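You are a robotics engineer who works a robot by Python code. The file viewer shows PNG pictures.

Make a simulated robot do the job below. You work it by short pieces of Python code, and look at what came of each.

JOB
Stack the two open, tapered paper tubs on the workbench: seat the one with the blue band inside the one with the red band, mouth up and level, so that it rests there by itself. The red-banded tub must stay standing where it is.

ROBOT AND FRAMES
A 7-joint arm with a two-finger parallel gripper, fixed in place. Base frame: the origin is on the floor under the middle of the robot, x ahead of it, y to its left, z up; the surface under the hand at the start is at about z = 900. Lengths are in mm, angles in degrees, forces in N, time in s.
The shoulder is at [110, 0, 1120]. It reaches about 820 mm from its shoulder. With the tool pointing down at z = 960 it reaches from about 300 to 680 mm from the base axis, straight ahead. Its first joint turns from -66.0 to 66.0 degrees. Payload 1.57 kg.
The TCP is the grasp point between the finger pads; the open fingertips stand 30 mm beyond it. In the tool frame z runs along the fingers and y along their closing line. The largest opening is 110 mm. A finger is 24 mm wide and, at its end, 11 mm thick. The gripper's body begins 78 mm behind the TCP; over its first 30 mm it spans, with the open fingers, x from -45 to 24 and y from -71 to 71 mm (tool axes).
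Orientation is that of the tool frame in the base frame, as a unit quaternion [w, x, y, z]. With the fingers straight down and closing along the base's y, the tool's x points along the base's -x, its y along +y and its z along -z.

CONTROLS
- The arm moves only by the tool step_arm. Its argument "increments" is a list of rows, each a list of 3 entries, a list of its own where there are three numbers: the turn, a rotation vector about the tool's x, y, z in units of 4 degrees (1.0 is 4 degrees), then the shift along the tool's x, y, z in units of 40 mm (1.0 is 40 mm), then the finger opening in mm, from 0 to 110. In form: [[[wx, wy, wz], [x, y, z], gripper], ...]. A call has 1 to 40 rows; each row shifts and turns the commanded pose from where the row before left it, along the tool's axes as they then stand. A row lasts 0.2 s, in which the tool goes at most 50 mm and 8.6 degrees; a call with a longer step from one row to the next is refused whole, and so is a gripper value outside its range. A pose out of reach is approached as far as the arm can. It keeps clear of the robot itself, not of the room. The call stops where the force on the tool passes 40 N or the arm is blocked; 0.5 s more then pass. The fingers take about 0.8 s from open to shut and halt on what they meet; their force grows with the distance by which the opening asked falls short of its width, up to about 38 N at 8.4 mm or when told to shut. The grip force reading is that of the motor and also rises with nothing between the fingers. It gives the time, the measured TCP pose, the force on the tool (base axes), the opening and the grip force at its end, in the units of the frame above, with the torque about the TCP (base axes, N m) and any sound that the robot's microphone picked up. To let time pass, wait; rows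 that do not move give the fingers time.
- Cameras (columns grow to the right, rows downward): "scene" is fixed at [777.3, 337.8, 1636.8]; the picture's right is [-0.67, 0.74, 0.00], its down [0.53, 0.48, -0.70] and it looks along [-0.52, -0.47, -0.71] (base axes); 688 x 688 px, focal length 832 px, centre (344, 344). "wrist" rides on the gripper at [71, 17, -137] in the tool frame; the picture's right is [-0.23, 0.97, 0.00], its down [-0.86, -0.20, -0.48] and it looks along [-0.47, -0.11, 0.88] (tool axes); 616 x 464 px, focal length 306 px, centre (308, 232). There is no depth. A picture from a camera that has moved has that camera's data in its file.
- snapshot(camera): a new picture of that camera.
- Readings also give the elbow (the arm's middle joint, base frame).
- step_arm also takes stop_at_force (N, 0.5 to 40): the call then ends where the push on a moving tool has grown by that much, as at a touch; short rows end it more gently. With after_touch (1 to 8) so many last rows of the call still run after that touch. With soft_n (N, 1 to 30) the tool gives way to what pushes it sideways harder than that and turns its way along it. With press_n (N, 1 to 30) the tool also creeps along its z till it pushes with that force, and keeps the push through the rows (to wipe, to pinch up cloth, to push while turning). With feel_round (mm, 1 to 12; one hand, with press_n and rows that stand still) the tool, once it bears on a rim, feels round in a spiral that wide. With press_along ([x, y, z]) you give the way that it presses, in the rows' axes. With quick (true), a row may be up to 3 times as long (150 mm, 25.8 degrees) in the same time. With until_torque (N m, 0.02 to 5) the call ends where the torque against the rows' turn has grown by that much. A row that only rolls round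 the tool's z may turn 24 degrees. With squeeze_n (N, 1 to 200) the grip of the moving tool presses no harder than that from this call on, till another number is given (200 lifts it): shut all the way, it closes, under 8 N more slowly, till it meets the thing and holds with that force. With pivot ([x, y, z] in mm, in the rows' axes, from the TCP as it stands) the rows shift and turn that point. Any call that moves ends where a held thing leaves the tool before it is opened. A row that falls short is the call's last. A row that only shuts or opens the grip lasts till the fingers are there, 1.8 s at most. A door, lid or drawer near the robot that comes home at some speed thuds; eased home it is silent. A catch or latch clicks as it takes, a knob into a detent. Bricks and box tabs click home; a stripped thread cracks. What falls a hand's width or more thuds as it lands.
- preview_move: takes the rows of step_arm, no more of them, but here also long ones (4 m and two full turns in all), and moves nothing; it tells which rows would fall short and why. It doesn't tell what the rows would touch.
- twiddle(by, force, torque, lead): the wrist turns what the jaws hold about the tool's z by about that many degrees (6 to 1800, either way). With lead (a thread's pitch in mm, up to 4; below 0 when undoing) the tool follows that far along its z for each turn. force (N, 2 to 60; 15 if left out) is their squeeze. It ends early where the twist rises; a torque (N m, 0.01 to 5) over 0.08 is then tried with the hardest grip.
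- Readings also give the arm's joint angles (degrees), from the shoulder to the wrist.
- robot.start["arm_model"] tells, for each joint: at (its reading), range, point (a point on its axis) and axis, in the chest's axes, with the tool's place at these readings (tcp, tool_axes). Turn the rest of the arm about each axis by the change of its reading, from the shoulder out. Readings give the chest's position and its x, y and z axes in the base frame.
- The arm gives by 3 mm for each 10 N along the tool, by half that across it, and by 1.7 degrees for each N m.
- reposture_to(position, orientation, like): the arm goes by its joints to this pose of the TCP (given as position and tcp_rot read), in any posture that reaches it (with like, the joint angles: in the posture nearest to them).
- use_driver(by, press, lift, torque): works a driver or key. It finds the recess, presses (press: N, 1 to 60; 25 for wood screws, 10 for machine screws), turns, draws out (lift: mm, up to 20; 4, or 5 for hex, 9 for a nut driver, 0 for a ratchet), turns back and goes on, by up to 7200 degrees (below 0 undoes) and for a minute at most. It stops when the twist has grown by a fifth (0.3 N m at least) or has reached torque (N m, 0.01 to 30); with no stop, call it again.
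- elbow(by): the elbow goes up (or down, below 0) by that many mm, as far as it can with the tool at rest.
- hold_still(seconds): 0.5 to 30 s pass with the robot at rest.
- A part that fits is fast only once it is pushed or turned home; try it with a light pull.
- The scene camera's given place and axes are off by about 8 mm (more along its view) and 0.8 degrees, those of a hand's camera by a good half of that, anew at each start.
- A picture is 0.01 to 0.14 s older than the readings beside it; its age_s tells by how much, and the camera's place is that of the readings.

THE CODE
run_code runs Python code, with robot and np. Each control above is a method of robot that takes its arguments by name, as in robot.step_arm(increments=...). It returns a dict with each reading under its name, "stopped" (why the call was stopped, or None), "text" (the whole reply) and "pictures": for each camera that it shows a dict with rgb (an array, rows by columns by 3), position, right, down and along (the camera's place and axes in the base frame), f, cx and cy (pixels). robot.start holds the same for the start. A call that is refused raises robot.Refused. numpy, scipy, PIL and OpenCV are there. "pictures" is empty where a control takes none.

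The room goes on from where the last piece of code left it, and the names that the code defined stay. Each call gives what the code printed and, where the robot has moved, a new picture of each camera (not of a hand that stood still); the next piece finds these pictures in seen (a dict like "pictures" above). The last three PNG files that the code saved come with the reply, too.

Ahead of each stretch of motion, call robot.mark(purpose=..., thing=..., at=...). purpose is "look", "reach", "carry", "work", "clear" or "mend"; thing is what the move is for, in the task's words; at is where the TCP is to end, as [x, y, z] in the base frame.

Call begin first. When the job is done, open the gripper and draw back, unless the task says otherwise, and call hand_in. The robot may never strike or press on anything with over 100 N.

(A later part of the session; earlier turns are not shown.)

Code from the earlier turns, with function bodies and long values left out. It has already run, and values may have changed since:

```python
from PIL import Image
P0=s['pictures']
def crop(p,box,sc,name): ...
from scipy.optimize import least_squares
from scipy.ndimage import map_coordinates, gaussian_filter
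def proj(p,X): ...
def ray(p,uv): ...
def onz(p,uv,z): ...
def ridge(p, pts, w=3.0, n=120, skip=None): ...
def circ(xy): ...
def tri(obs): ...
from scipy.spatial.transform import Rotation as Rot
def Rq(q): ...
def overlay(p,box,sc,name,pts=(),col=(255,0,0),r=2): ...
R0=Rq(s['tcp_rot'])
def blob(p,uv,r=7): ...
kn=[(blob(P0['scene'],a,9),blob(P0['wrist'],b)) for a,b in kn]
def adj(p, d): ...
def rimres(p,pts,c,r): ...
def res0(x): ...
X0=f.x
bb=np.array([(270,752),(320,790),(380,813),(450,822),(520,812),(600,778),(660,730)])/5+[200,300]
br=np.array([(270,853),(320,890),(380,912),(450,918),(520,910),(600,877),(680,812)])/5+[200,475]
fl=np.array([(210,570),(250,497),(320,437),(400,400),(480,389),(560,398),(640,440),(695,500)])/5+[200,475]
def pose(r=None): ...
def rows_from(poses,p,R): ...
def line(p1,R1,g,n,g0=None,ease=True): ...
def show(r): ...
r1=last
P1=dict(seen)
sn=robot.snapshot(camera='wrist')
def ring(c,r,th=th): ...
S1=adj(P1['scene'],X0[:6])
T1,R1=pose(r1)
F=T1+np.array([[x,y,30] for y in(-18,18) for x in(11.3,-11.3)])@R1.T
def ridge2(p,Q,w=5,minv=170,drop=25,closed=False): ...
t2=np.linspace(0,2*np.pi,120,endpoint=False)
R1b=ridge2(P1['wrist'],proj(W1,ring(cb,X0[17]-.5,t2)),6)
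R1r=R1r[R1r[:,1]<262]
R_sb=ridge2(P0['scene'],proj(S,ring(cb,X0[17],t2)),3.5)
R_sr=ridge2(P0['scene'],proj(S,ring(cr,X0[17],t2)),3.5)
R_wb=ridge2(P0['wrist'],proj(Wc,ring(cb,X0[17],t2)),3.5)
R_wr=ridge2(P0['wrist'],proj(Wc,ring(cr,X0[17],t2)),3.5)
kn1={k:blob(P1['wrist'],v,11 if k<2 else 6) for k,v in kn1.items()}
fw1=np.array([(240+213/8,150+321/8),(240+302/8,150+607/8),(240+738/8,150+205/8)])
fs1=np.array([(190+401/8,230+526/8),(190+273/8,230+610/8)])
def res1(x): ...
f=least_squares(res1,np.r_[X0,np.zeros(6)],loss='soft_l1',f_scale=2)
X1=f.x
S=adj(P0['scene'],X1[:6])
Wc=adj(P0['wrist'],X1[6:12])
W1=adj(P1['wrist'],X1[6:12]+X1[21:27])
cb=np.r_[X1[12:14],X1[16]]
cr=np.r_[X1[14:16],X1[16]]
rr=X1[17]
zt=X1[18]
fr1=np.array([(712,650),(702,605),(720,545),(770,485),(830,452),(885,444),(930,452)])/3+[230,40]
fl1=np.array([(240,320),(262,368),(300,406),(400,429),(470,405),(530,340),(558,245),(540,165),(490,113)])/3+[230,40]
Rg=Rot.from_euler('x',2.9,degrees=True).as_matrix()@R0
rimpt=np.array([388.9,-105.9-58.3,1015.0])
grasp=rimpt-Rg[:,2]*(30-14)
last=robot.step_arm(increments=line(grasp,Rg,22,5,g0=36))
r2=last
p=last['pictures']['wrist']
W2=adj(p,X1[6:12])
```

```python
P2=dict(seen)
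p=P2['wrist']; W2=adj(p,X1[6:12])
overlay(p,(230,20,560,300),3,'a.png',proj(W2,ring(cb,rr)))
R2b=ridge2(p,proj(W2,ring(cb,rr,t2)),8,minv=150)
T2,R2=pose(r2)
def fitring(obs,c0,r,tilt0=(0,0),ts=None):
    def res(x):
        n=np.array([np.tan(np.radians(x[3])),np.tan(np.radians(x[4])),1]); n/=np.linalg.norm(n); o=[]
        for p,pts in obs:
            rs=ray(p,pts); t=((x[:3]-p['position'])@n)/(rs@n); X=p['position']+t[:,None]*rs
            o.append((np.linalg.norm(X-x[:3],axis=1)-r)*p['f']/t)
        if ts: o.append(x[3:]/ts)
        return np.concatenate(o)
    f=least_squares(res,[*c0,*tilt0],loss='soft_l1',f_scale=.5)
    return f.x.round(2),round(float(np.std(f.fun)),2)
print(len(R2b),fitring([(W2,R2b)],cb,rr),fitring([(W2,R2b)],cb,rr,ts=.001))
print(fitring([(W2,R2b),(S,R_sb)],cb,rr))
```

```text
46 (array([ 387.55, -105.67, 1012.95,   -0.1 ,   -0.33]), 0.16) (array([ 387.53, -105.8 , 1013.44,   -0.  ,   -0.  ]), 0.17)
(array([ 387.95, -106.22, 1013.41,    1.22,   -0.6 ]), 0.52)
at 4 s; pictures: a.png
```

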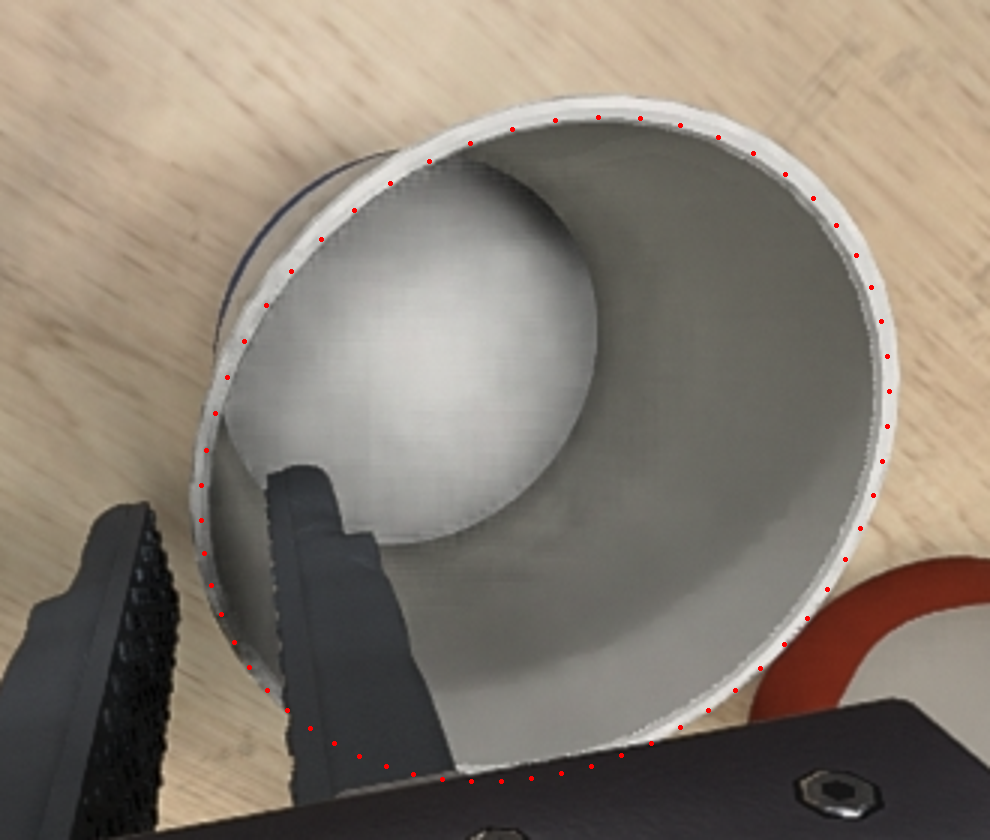

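```python
robot.mark(purpose='reach',thing='tub with the blue band',at=[float(v) for v in T2])
Z=[0,0,0]
last=robot.step_arm(increments=[[Z,Z,0],[Z,Z,0],[Z,Z,0]],squeeze_n=15); show(last); r3=last
```

```text
{'stopped': None, 'clock': 5.6, 'position': [388.5, -163.7, 1029.1], 'tcp_rot': [0.002, -0.002, 1.0, 0.025], 'ft_force': [-0.3, -0.6, 0.0], 'mean force': [-0.07, 0.03, 0.06], 'ft_torque': [-0.04, 0.0, -0.02], 'gripper_width': 4.2, 'finger_force': 16.0, 'joint angles': [24.7, 20.0, 0.5, 116.4, 3.7, 44.6, -27.0], "joints allow a turn about the tool's z of": [260.0, -170.0]}
at 6 s; pictures: scene, wrist
```

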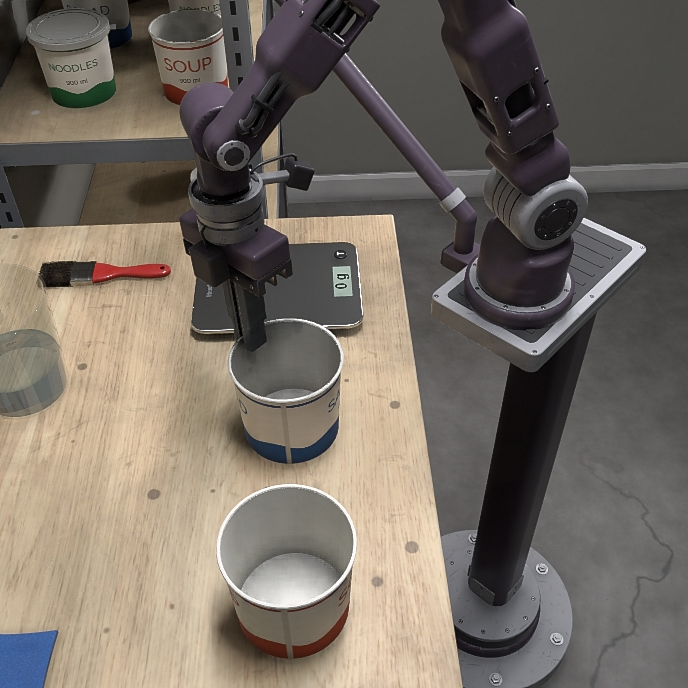

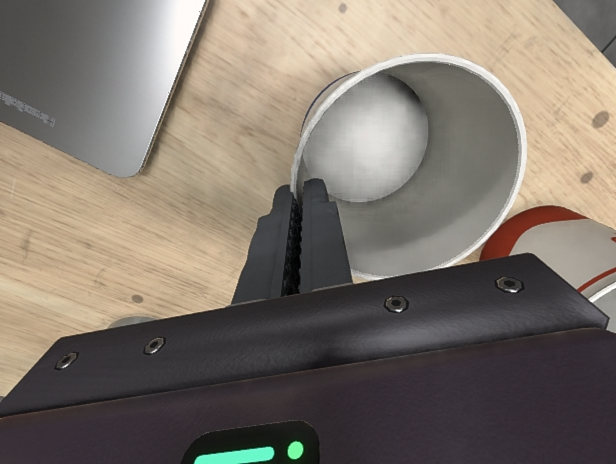

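```python
p,R=pose()
tgt=np.array([544.2,49.0-59.0,1176.0])
h=np.r_[(tgt-p)[:2],0]; Lh=np.linalg.norm(h); h/=Lh; ez=np.array([0,0,1.])
C=[p,p+150*ez,p+20*h+168*ez,tgt]
u=np.linspace(0,1,400)[:,None]
B=(1-u)**3*C[0]+3*u*(1-u)**2*C[1]+3*u*u*(1-u)*C[2]+u**3*C[3]
sl=np.r_[0,np.cumsum(np.linalg.norm(np.diff(B,axis=0),axis=1))]
n=14
ss=(1-np.cos(np.pi*np.arange(1,n+1)/n))/2*sl[-1]
pts=np.c_[[np.interp(ss,sl,B[:,k]) for k in range(3)]].T
hh=(pts-p)@h; zz=pts[:,2]-p[2]
print(np.c_[hh,zz].round(0).T)
assert np.all(zz[hh>80]>138)
rows=rows_from([(q,R,0) for q in pts],p,R)
pv=robot.preview_move(increments=rows)['text']; print(pv); assert 'every row is in reach' in pv
robot.mark(purpose='carry',thing='tub with the blue band',at=[float(v) for v in tgt])
last=robot.step_arm(increments=rows); show(last); r4=last
```

```text
[[  0.   0.   1.   2.   7.  22.  53.  89. 124. 156. 182. 202. 215. 219.]
 [  4.  17.  36.  63.  94. 126. 146. 153. 154. 153. 150. 149. 147. 147.]]
every row is in reach
{'stopped': None, 'clock': 8.8, 'position': [544.8, -10.9, 1176.2], 'tcp_rot': [0.002, -0.002, 1.0, 0.025], 'ft_force': [0.4, -0.5, -0.6], 'ft_torque': [0.01, -0.01, -0.01], 'gripper_width': 4.1, 'finger_force': 16.0, 'joint angles': [2.1, 28.7, 9.6, 64.9, -1.7, 86.2, 6.4], "joints allow a turn about the tool's z of": [180.0, -220.0]}
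at 9 s; pictures: scene, wrist
```

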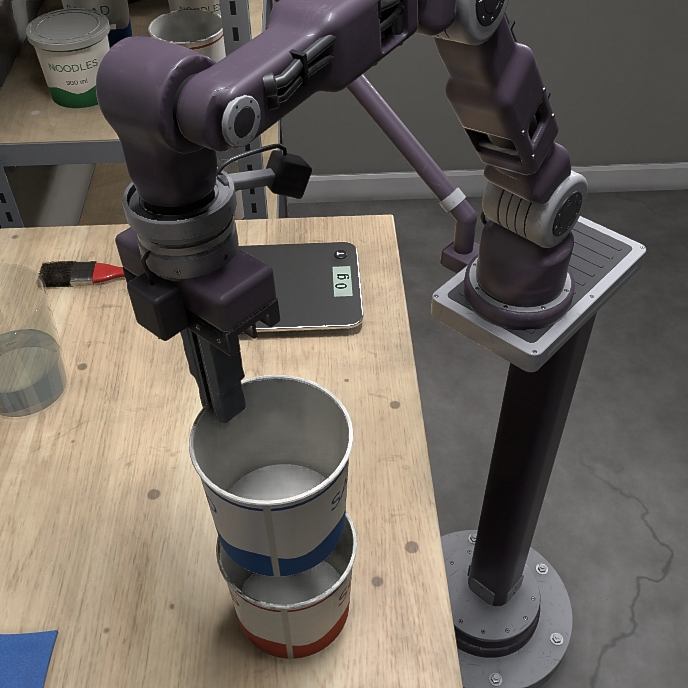

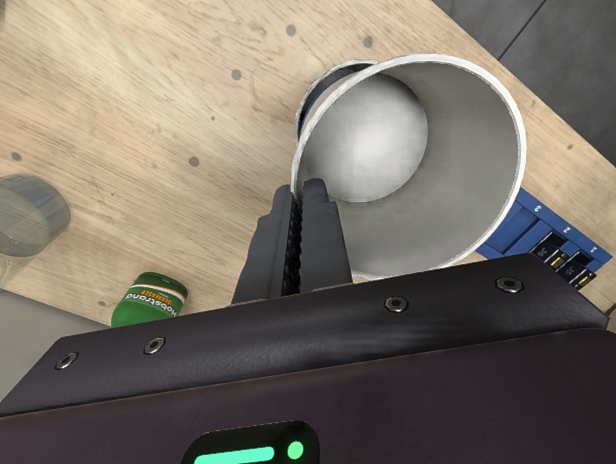

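```python
P4=dict(seen); T4,R4=pose(r4)
W4=adj(P4['wrist'],X1[6:12]);S4=adj(P4['scene'],X1[:6])
c4=cb+(T4-T2)+[-1,-1,0]
Rw=ridge2(P4['wrist'],proj(W4,ring(c4,rr,t2)),8,minv=150)
def ridge3(p,Q,w=3.5):
    g=p['rgb'].astype(float).min(2); out=[]
    Tn=np.gradient(Q,axis=0); N=np.c_[Tn[:,1],-Tn[:,0]]; N/=np.linalg.norm(N,axis=1)[:,None]
    ss=np.linspace(-w,w,81)
    for q,nn in zip(Q,N):
        L=q+ss[:,None]*nn
        v=map_coordinates(g,[L[:,1]-.5,L[:,0]-.5],order=1)
        t=(v.max()+max(v[0],v[-1]))/2
        if v.max()<140 or v.max()-t<12: continue
        ww=(v>t)*1.; out.append(q+nn*(ss@ww)/ww.sum())
    return np.array(out)
Rs=ridge3(P4['scene'],proj(S4,ring(c4,rr,t2)),5)
Rw=ridge3(P4['wrist'],proj(W4,ring(c4,rr,t2)),8)
print(c4,len(Rw),len(Rs))
print('w',fitring([(W4,Rw)],c4,rr));print('s',fitring([(S4,Rs)],c4,rr));print('both',fitring([(W4,Rw),(S4,Rs)],c4,rr))
foot=c4+[0,1,-113.2]
overlay(P4['wrist'],(280,40,440,210),6,'a.png',np.r_[proj(W4,ring(cr,rr)),proj(W4,ring(foot+[0,0,7],52.1))])
overlay(P4['scene'],(180,365,380,670),4,'b.png',np.r_[proj(S4,ring(cr,rr)),proj(S4,ring(foot,53.2)),proj(S4,ring(c4,rr))])
```

```text
[ 544.15984906   46.01337182 1160.78716026] 92 97
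w (array([ 543.46,   45.28, 1159.58,    0.38,   -0.91]), 0.92)
s (array([ 547.04,   48.02, 1165.58,   -1.1 ,    0.22]), 0.45)
both (array([ 543.61,   45.32, 1159.7 ,    0.49,   -0.57]), 1.05)
at 9 s; pictures: a.png, b.png
```

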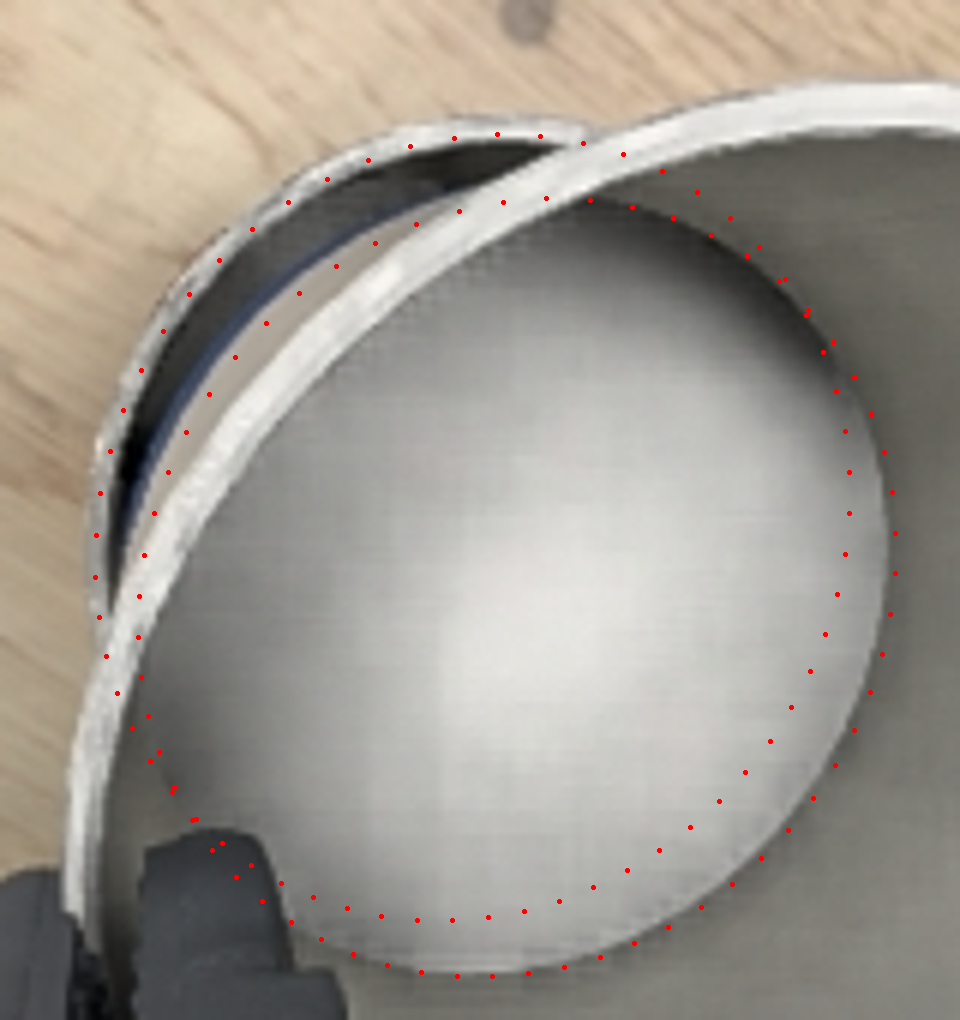

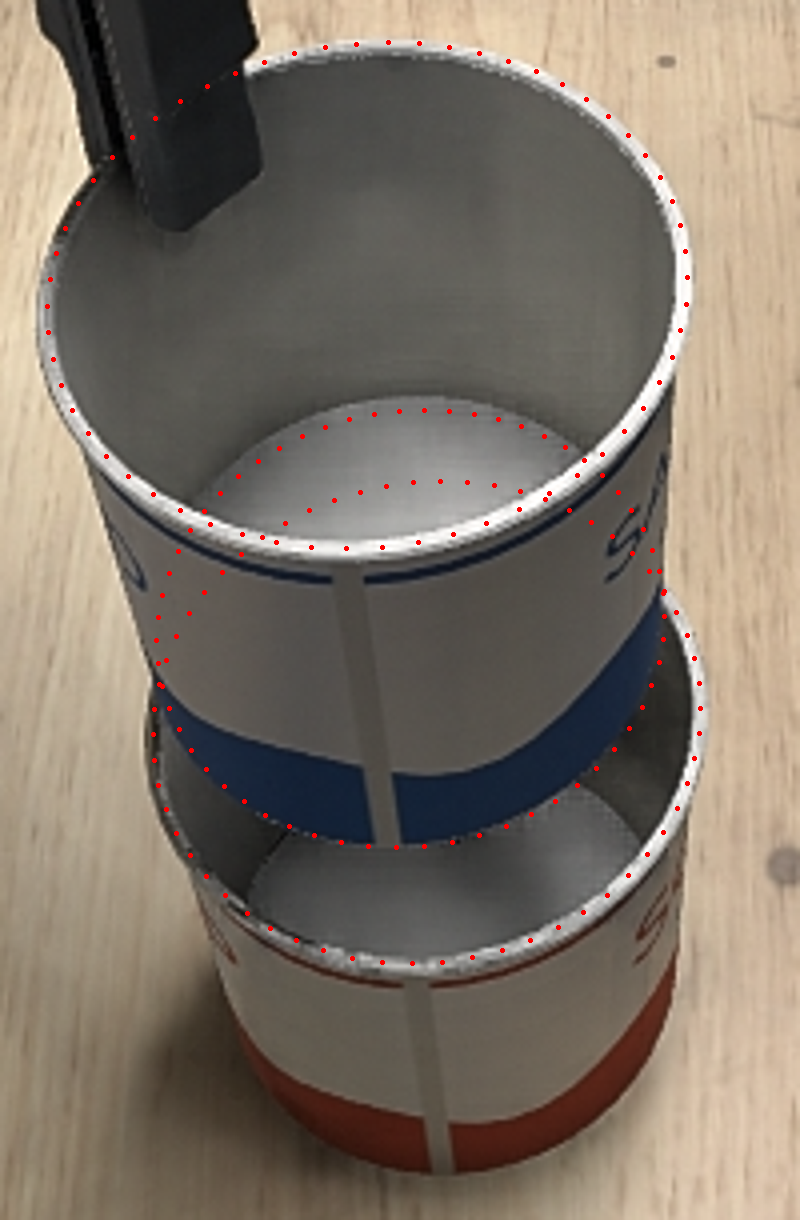

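```python
p,R=pose()
Rl=Rot.from_euler('x',-0.7,degrees=True).as_matrix()@R
tgt=np.array([544.8,-7.7,1085.0])
rv=Rot.from_matrix(R.T@Rl).as_rotvec(); n=9; ps=[]
for i in range(1,n+1):
    u=(1-np.cos(np.pi*i/n))/2; k=min(1,i/3)
    ps.append((np.r_[p[:2]+(tgt-p)[:2]*k,p[2]+(tgt-p)[2]*u],R@Rot.from_rotvec(rv*k).as_matrix(),0))
robot.mark(purpose='carry',thing='tub with the blue band',at=[float(v) for v in tgt])
last=robot.step_arm(increments=rows_from(ps,p,R)); show(last); r5=last
P5={c:robot.snapshot(camera=c)['pictures'][c] for c in('scene','wrist')}
T5,R5=pose(r5);W5=adj(P5['wrist'],X1[6:12])
c5=T5+R5@R4.T@(np.array([543.6,45.3,1159.7])-T4)
Rs=ridge3(P5['scene'],proj(S,ring(c5,rr,t2)),4);Rw=ridge3(P5['wrist'],proj(W5,ring(c5,rr,t2)),8)
print(c5,fitring([(W5,Rw),(S,Rs)],c5,rr))
overlay(P5['wrist'],(270,30,540,290),4,'a.png',proj(W5,ring(cr,rr)))
overlay(P5['scene'],(195,435,375,670),5,'b.png',np.r_[proj(S,ring(cr,rr)),proj(S,ring(np.r_[cr[:2],c5[2]],rr))])
```

```text
{'stopped': None, 'clock': 11.3, 'position': [545.3, -8.3, 1090.4], 'tcp_rot': [0.004, -0.003, 1.0, 0.02], 'ft_force': [2.0, -0.6, 15.7], 'ft_torque': [0.1, -0.02, 0.09], 'gripper_width': 3.7, 'finger_force': 14.6, 'joint angles': [0.9, 30.8, 7.7, 81.4, -1.8, 67.4, 6.2], "joints allow a turn about the tool's z of": [200.0, -230.0]}
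[ 544.06282886   47.73003558 1073.33440535] (array([ 543.27,   44.92, 1076.07,   15.43,   11.42]), 1.37)
at 11 s; pictures: scene, wrist, a.png, b.png
```

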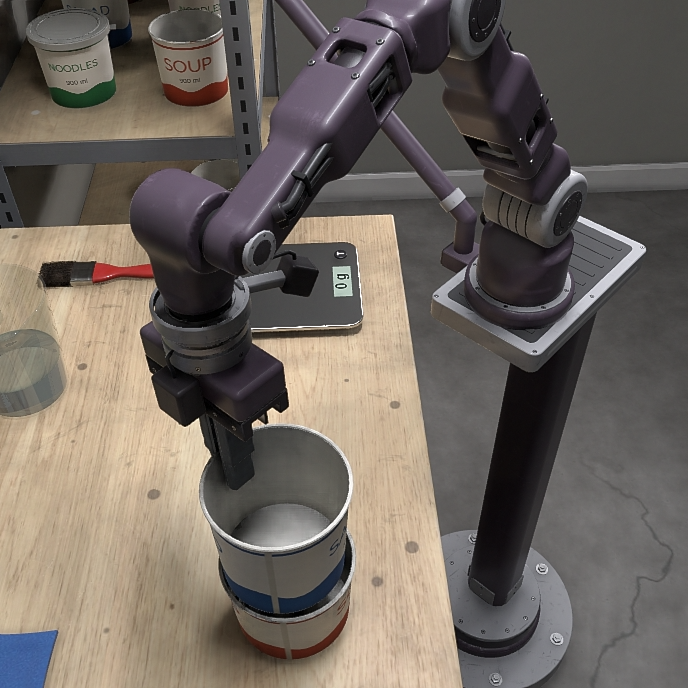

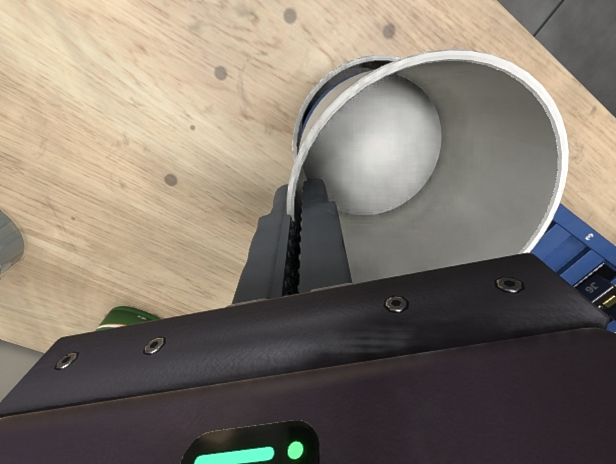

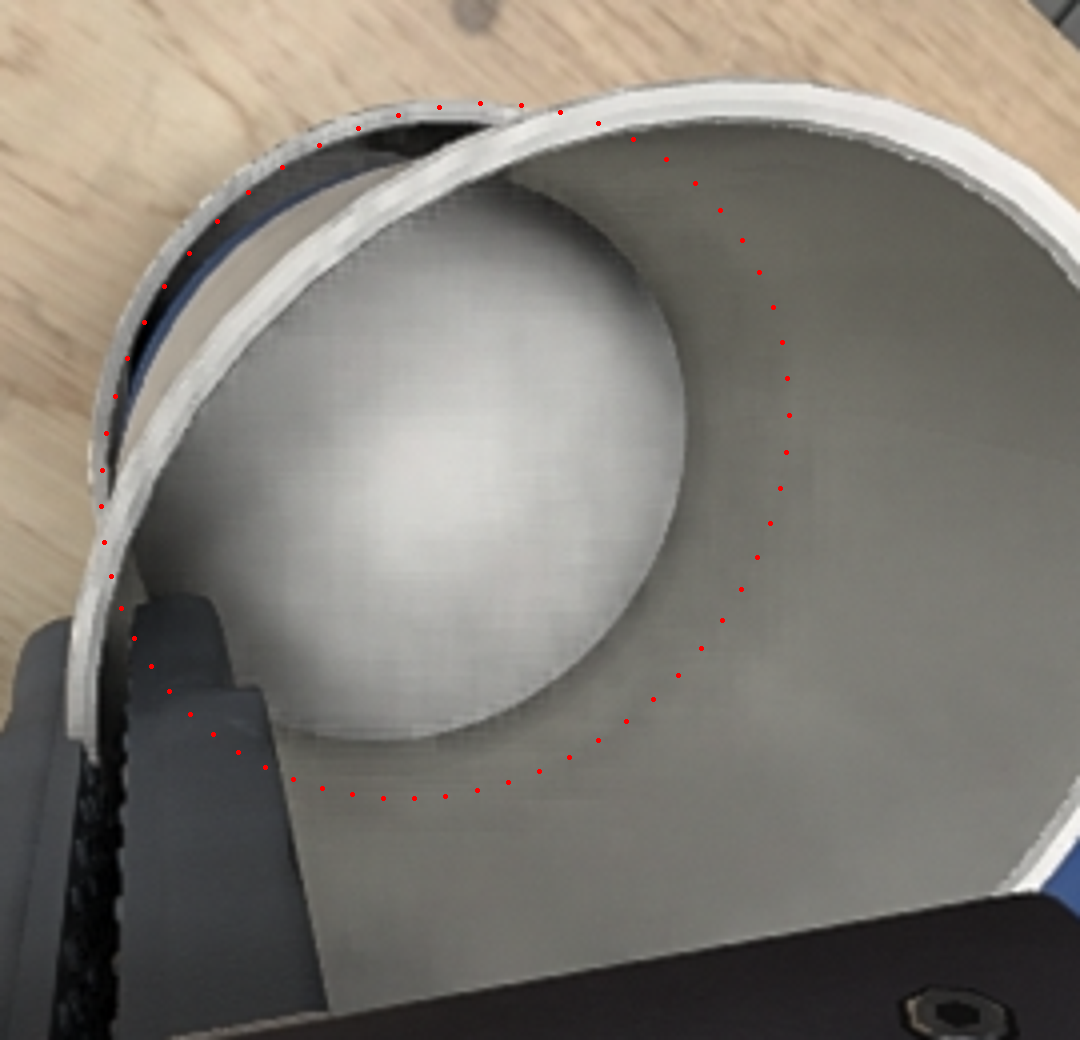

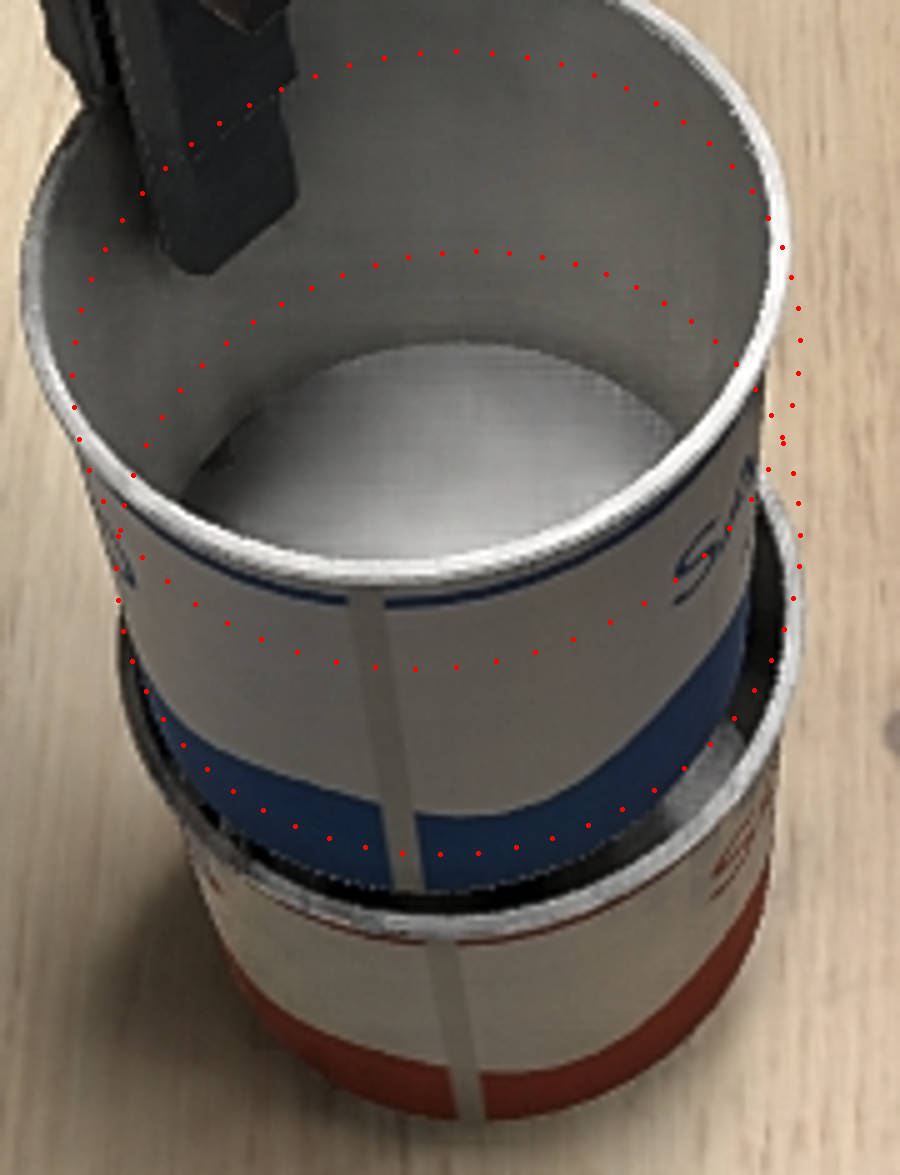

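```python
print(last['text'])
P5=dict(seen)
def crop2(p,box,sc,name,gam=1):
    a=(255*(p['rgb']/255.)**gam).astype(np.uint8)
    im=Image.fromarray(a).crop(box); im=im.resize((im.width*sc,im.height*sc),Image.BICUBIC); im.save(name)
crop2(P5['scene'],(190,410,370,670),5,'a.png',.7)
crop2(P5['wrist'],(270,30,590,300),4,'b.png',.8)
crop2(P0['scene'],(190,410,370,670),5,'c.png',.7)
```

```text
clock: 11.3
position: [545.3, -8.3, 1090.4]
tcp_rot: [0.004, -0.003, 1.0, 0.02]
ft_force: [2.0, -0.6, 15.7]
ft_torque: [0.1, -0.02, 0.09]
gripper_width: 3.7
finger_force: 14.6
joint angles: [0.9, 30.8, 7.7, 81.4, -1.8, 67.4, 6.2]
elbow: [303.8, -1.6, 1395.5]
joints allow a turn about the tool's z of: [200.0, -230.0]
chest position: [109.9, 0.2, 1119.2]
chest axes: [[1.0, 0.0, 0.0002], [0.0, 1.0, 0.0], [-0.0002, 0.0, 1.0]]
at 11 s; pictures: a.png, b.png, c.png
```

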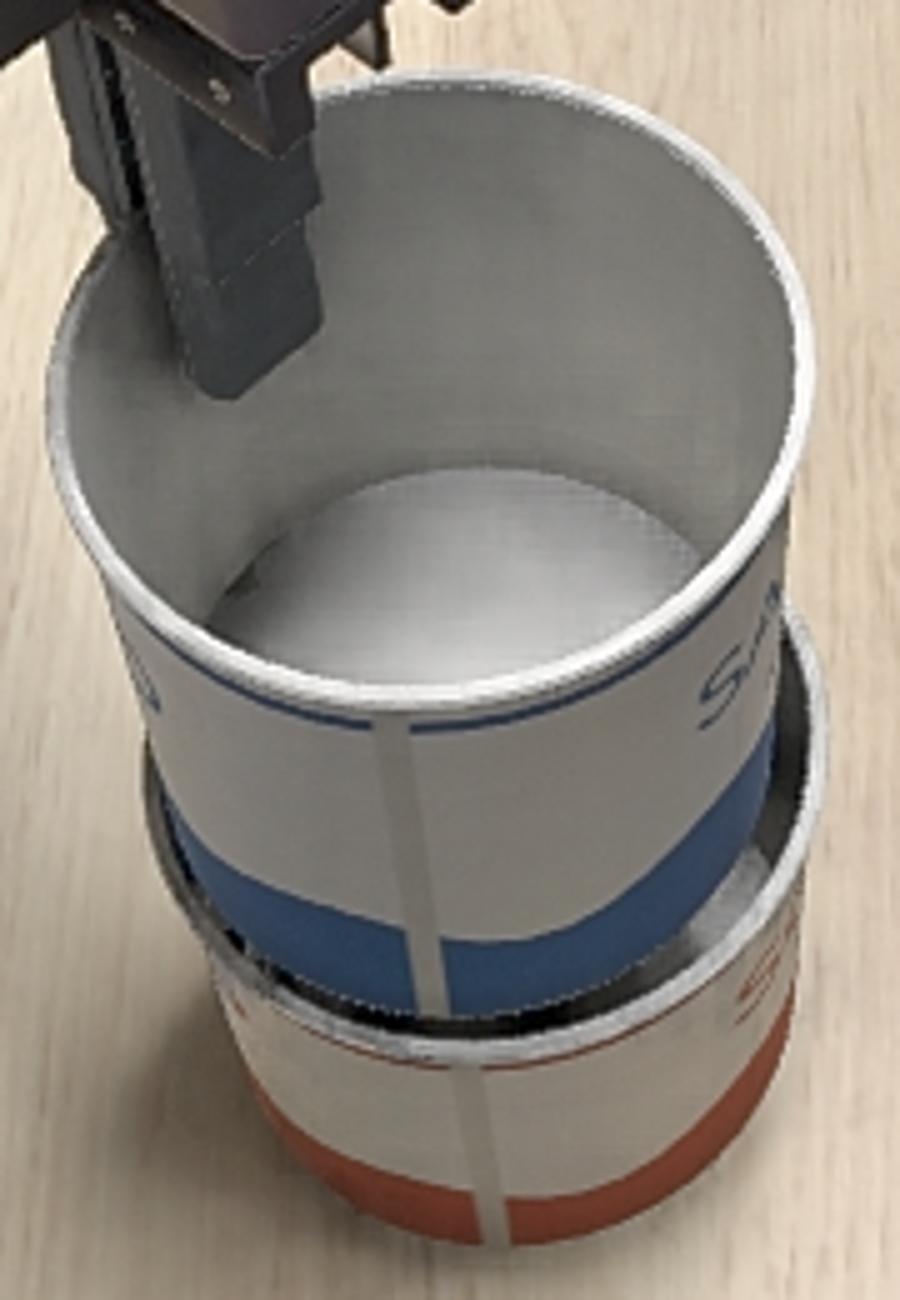

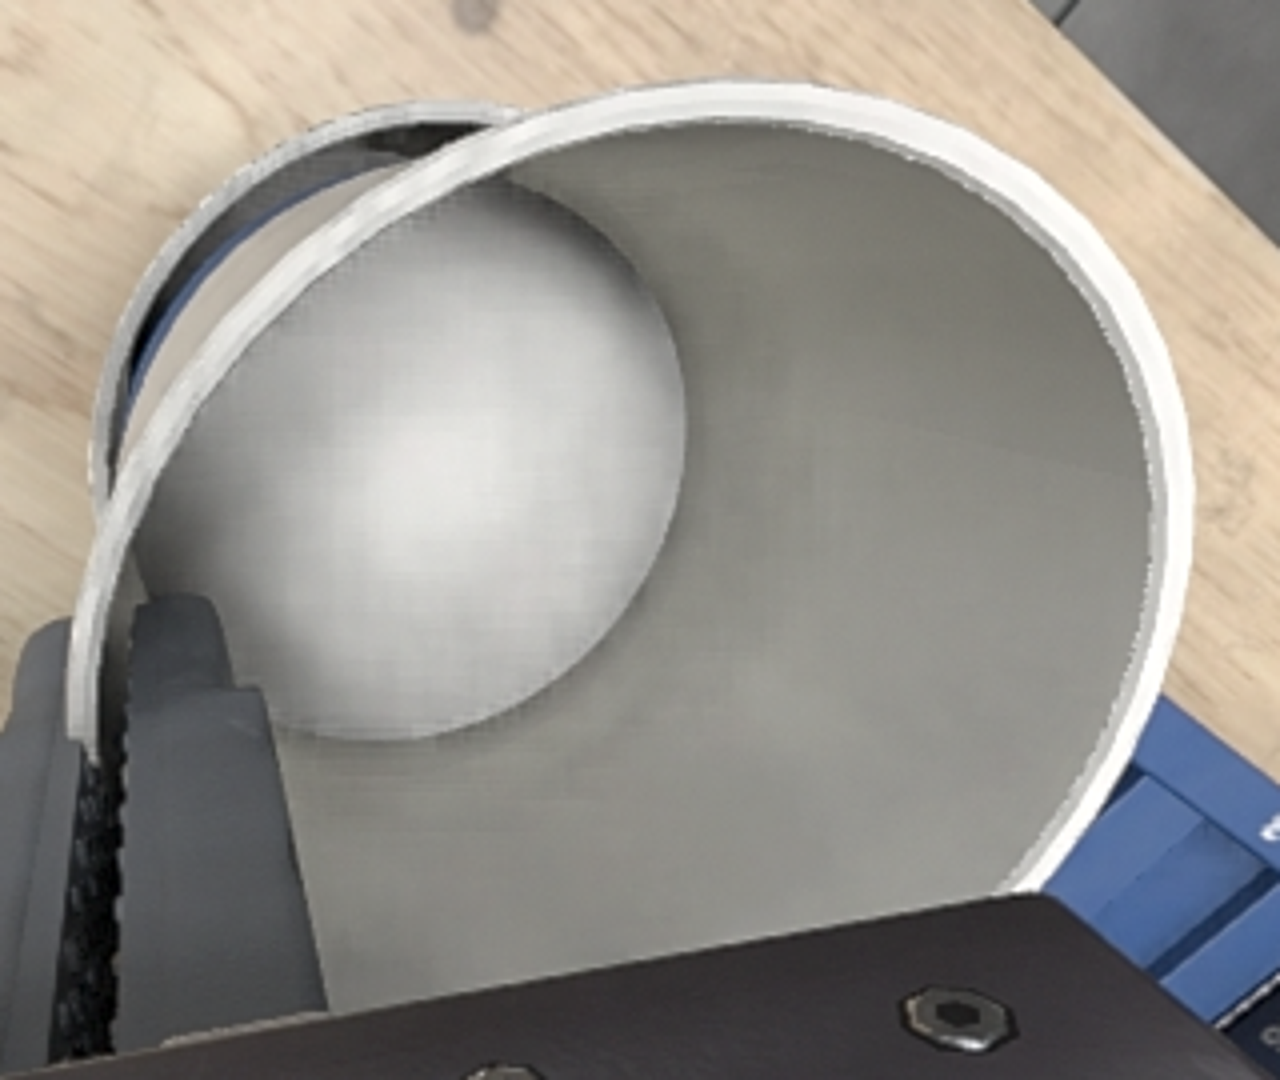

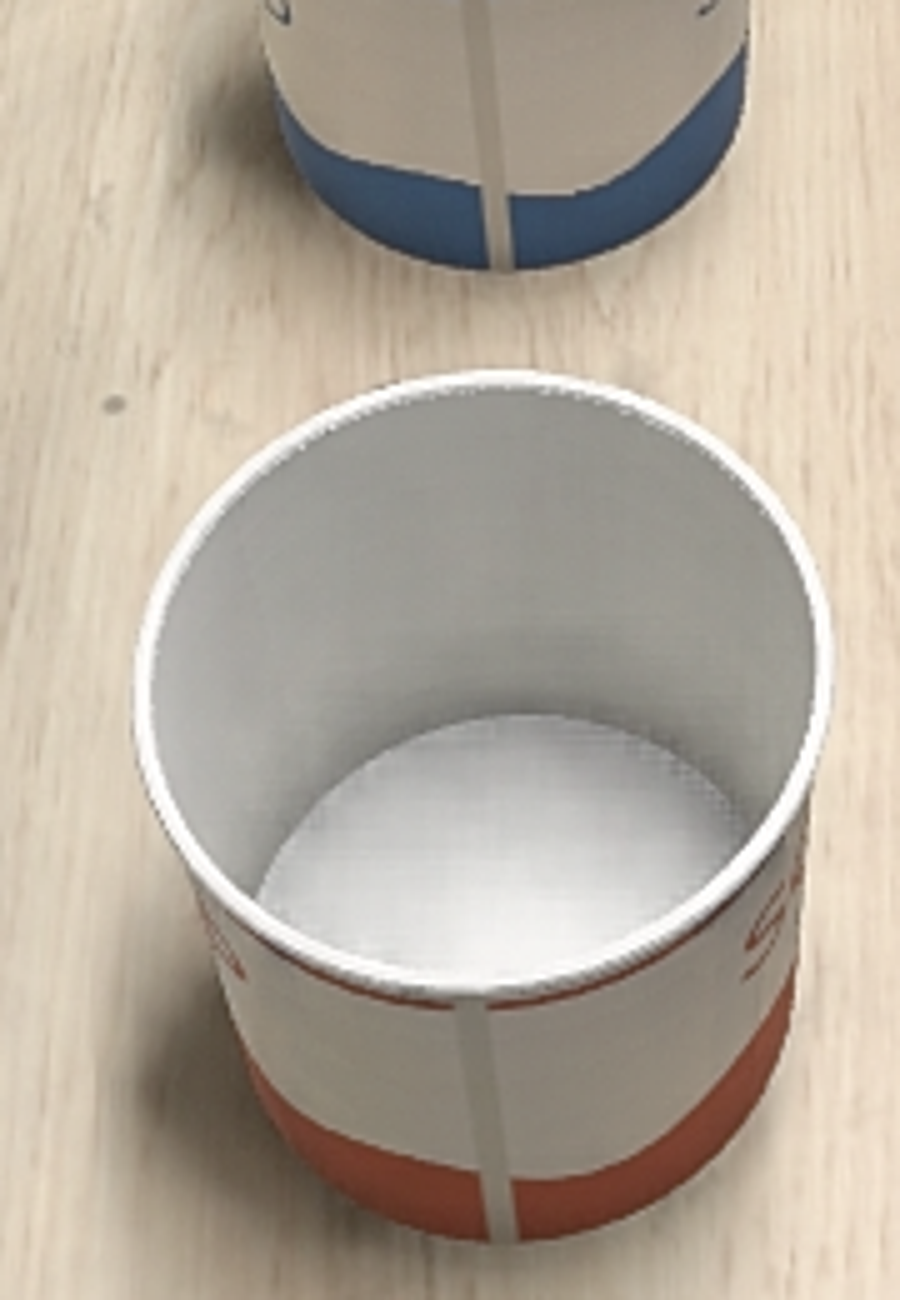

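```python
s_red=np.array([(150,780),(165,850),(200,915),(260,975),(330,1020),(400,1043),(470,1048),(560,1038),(640,1008),(720,955),(780,885),(815,790),(820,720),(803,640)])/5+[190,410]
w_red=np.array([(100,470),(105,400),(128,325),(175,245),(240,178),(320,131),(400,111),(470,109),(510,113)])/4+[270,30]
s_blue=np.array([(110,240),(70,310),(55,400),(75,510),(140,600),(240,665),(390,697),(520,677),(650,615),(750,520),(803,400),(795,290),(740,190),(650,120),(550,85),(450,77),(360,87)])/5+[190,410]
w_blue=np.array([(82,700),(95,590),(135,465),(220,340),(340,228),(500,143),(640,105),(780,100),(920,128),(1050,210),(1140,340),(1175,490),(1160,640),(1100,780),(1030,875)])/4+[270,30]
w_floor=np.array([(520,180),(600,230),(660,315),(686,420),(670,530),(610,640),(520,712),(400,741),(300,730),(145,580)])/4+[270,30]
s_floor=np.array([(210,610),(270,540),(370,485),(480,467),(580,482),(660,520),(700,560)])/5+[190,410]
s_foot=np.array([(200,895),(260,958),(330,997),(420,1018),(510,1012),(600,982),(680,928),(745,850)])/5+[190,410]
s_rfoot=np.array([(280,1140),(340,1197),(420,1235),(495,1247),(580,1237),(660,1203),(730,1143),(775,1070)])/5+[190,410]
print('red rim',fitring([(S,s_red),(W5,w_red)],cr,rr),fitring([(S,s_red)],cr,rr))
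print('red foot',fitring([(S,s_rfoot)],np.r_[cr[:2],900],53.2,ts=.01),fitring([(S,br)],np.r_[cr[:2],900],53.2,ts=.01))
print('blue rim',fitring([(S,s_blue),(W5,w_blue)],c5,rr),fitring([(S,s_blue)],c5,rr),fitring([(W5,w_blue)],c5,rr))
print('blue floor',fitring([(S,s_floor),(W5,w_floor)],c5-[0,0,90],52))
print('blue foot',fitring([(S,s_foot)],c5-[0,0,90],53.2,ts=1))
print(proj(W5,onz(S,kn[2][0],zt)),proj(W5,onz(S,kn[4][0],zt)))
```

```text
red rim (array([544.28,  48.27, 988.53,  -0.22,   0.19]), 0.45) (array([545.56,  48.95, 992.17,  -0.83,   1.9 ]), 0.2)
red foot (array([548.57,  52.93, 911.63,  -0.  ,   0.  ]), 0.08) (array([546.87,  50.19, 905.99,   0.  ,  -0.  ]), 0.2)
blue rim (array([ 545.3 ,   45.94, 1100.55,    0.12,   -1.61]), 0.64) (array([ 547.42,   47.55, 1104.07,    0.07,   -1.76]), 0.36) (array([ 545.2 ,   46.29, 1099.74,   -0.37,   -2.05]), 0.39)
blue floor (array([544.54,  46.16, 996.63,  -6.5 ,   0.57]), 0.42)
blue foot (array([ 554.35,   54.57, 1010.87,    0.06,   -0.05]), 0.19)
[172.05127227 180.59578894] [193.89082491 128.46927324]
at 11 s; pictures: none, as the robot has not moved
```

```python
p,R=pose()
tgt=p+[0,0,13]
robot.mark(purpose='mend',thing='tub with the blue band',at=[float(v) for v in p+[0,0,8]])
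last=robot.step_arm(increments=line(tgt,R,0,3)); show(last); r6=last
P6={c:robot.snapshot(camera=c)['pictures'][c] for c in('scene','wrist')}
crop2(P6['scene'],(190,410,370,670),5,'a.png',.7)
crop2(P6['wrist'],(270,30,590,300),4,'b.png',.8)
```

```text
{'stopped': None, 'clock': 12.3, 'position': [544.4, -8.3, 1100.1], 'tcp_rot': [0.002, -0.001, 1.0, 0.02], 'ft_force': [-0.5, 0.5, 4.6], 'ft_torque': [0.11, -0.01, -0.04], 'gripper_width': 3.6, 'finger_force': 13.4, 'joint angles': [0.9, 30.3, 7.7, 80.1, -1.8, 69.4, 6.3], "joints allow a turn about the tool's z of": [200.0, -230.0]}
at 12 s; pictures: scene, wrist, a.png, b.png
```

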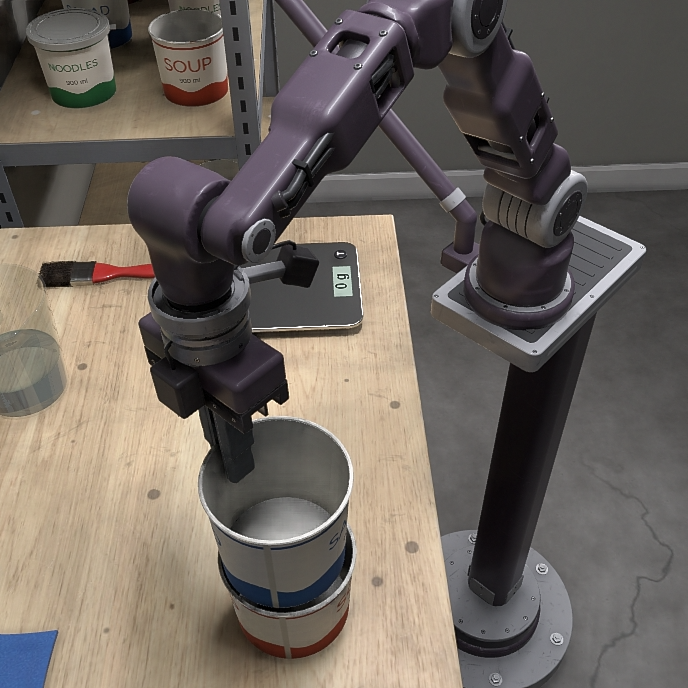

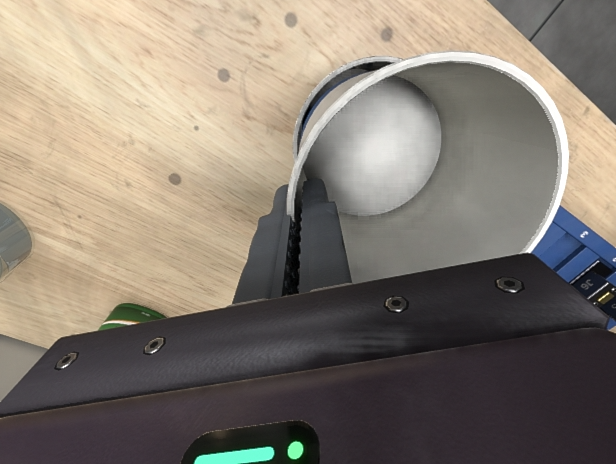

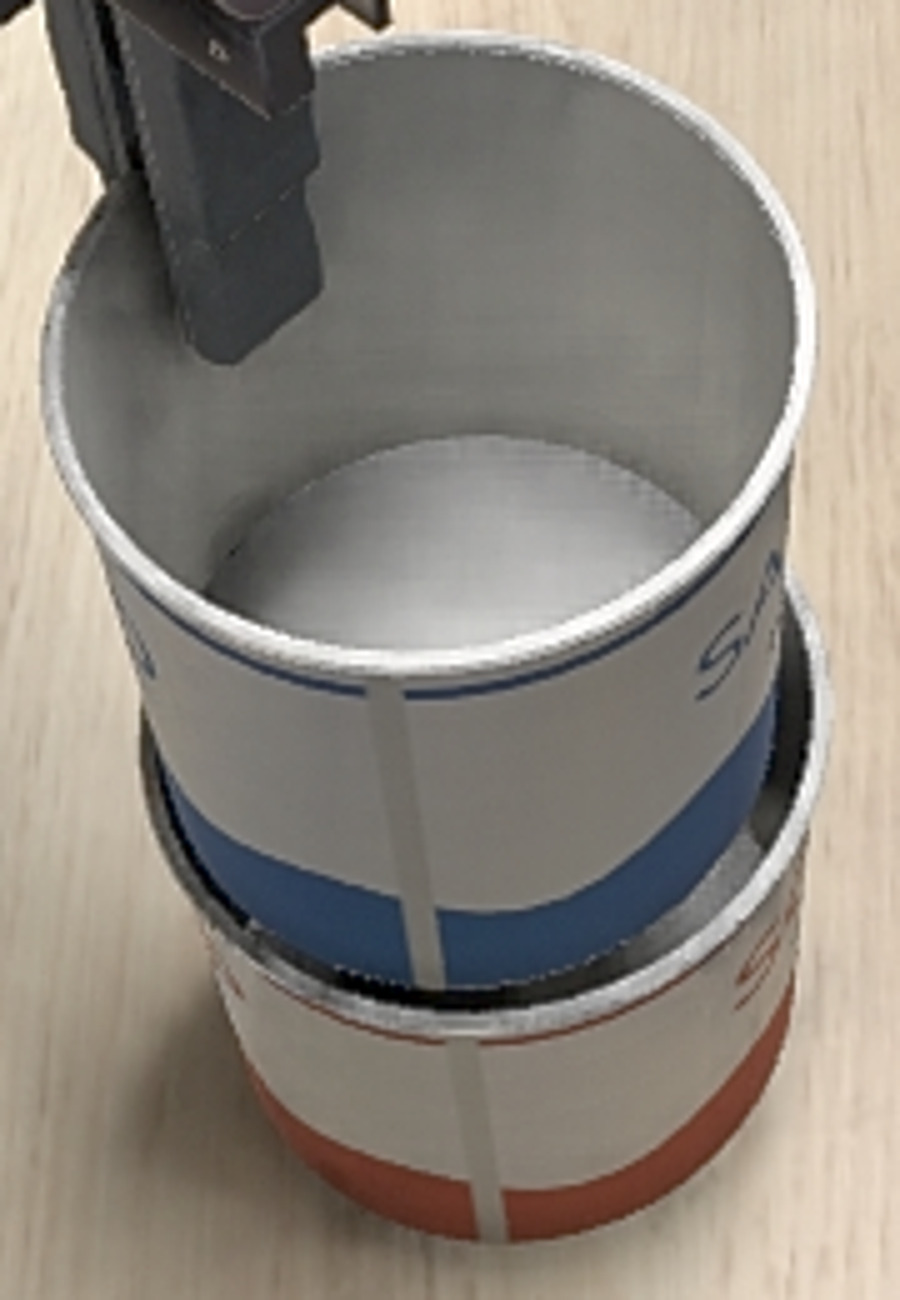

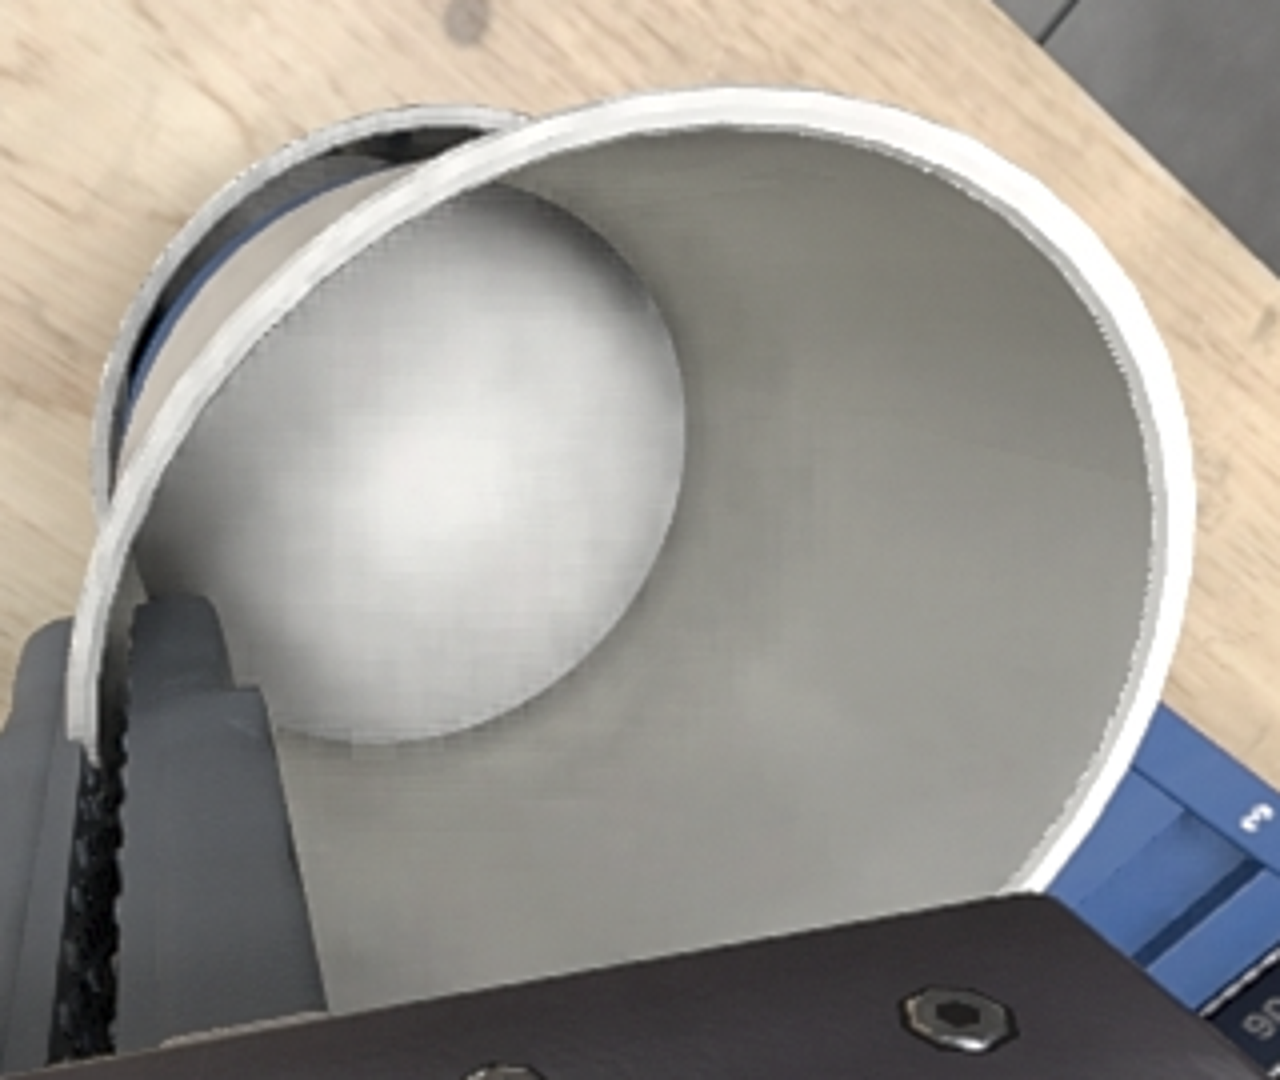

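```python
p,R=pose()
tgt=p+[0,0,24]
robot.mark(purpose='mend',thing='tub with the blue band',at=[float(v) for v in tgt])
last=robot.step_arm(increments=line(tgt,R,0,5)); show(last); r7=last
P7={c:robot.snapshot(camera=c)['pictures'][c] for c in('scene','wrist')}
crop2(P7['scene'],(190,390,370,670),5,'a.png',.7)
crop2(P7['wrist'],(270,30,590,300),4,'b.png',.8)
```

```text
{'stopped': None, 'clock': 13.6, 'position': [545.5, -7.0, 1121.2], 'tcp_rot': [0.001, -0.001, 1.0, 0.018], 'ft_force': [0.6, 0.6, -0.5], 'ft_torque': [0.02, 0.02, -0.02], 'gripper_width': 3.6, 'finger_force': 13.8, 'joint angles': [0.9, 29.5, 8.1, 76.1, -2.0, 74.2, 6.6], "joints allow a turn about the tool's z of": [200.0, -230.0]}
at 14 s; pictures: scene, wrist, a.png, b.png
```

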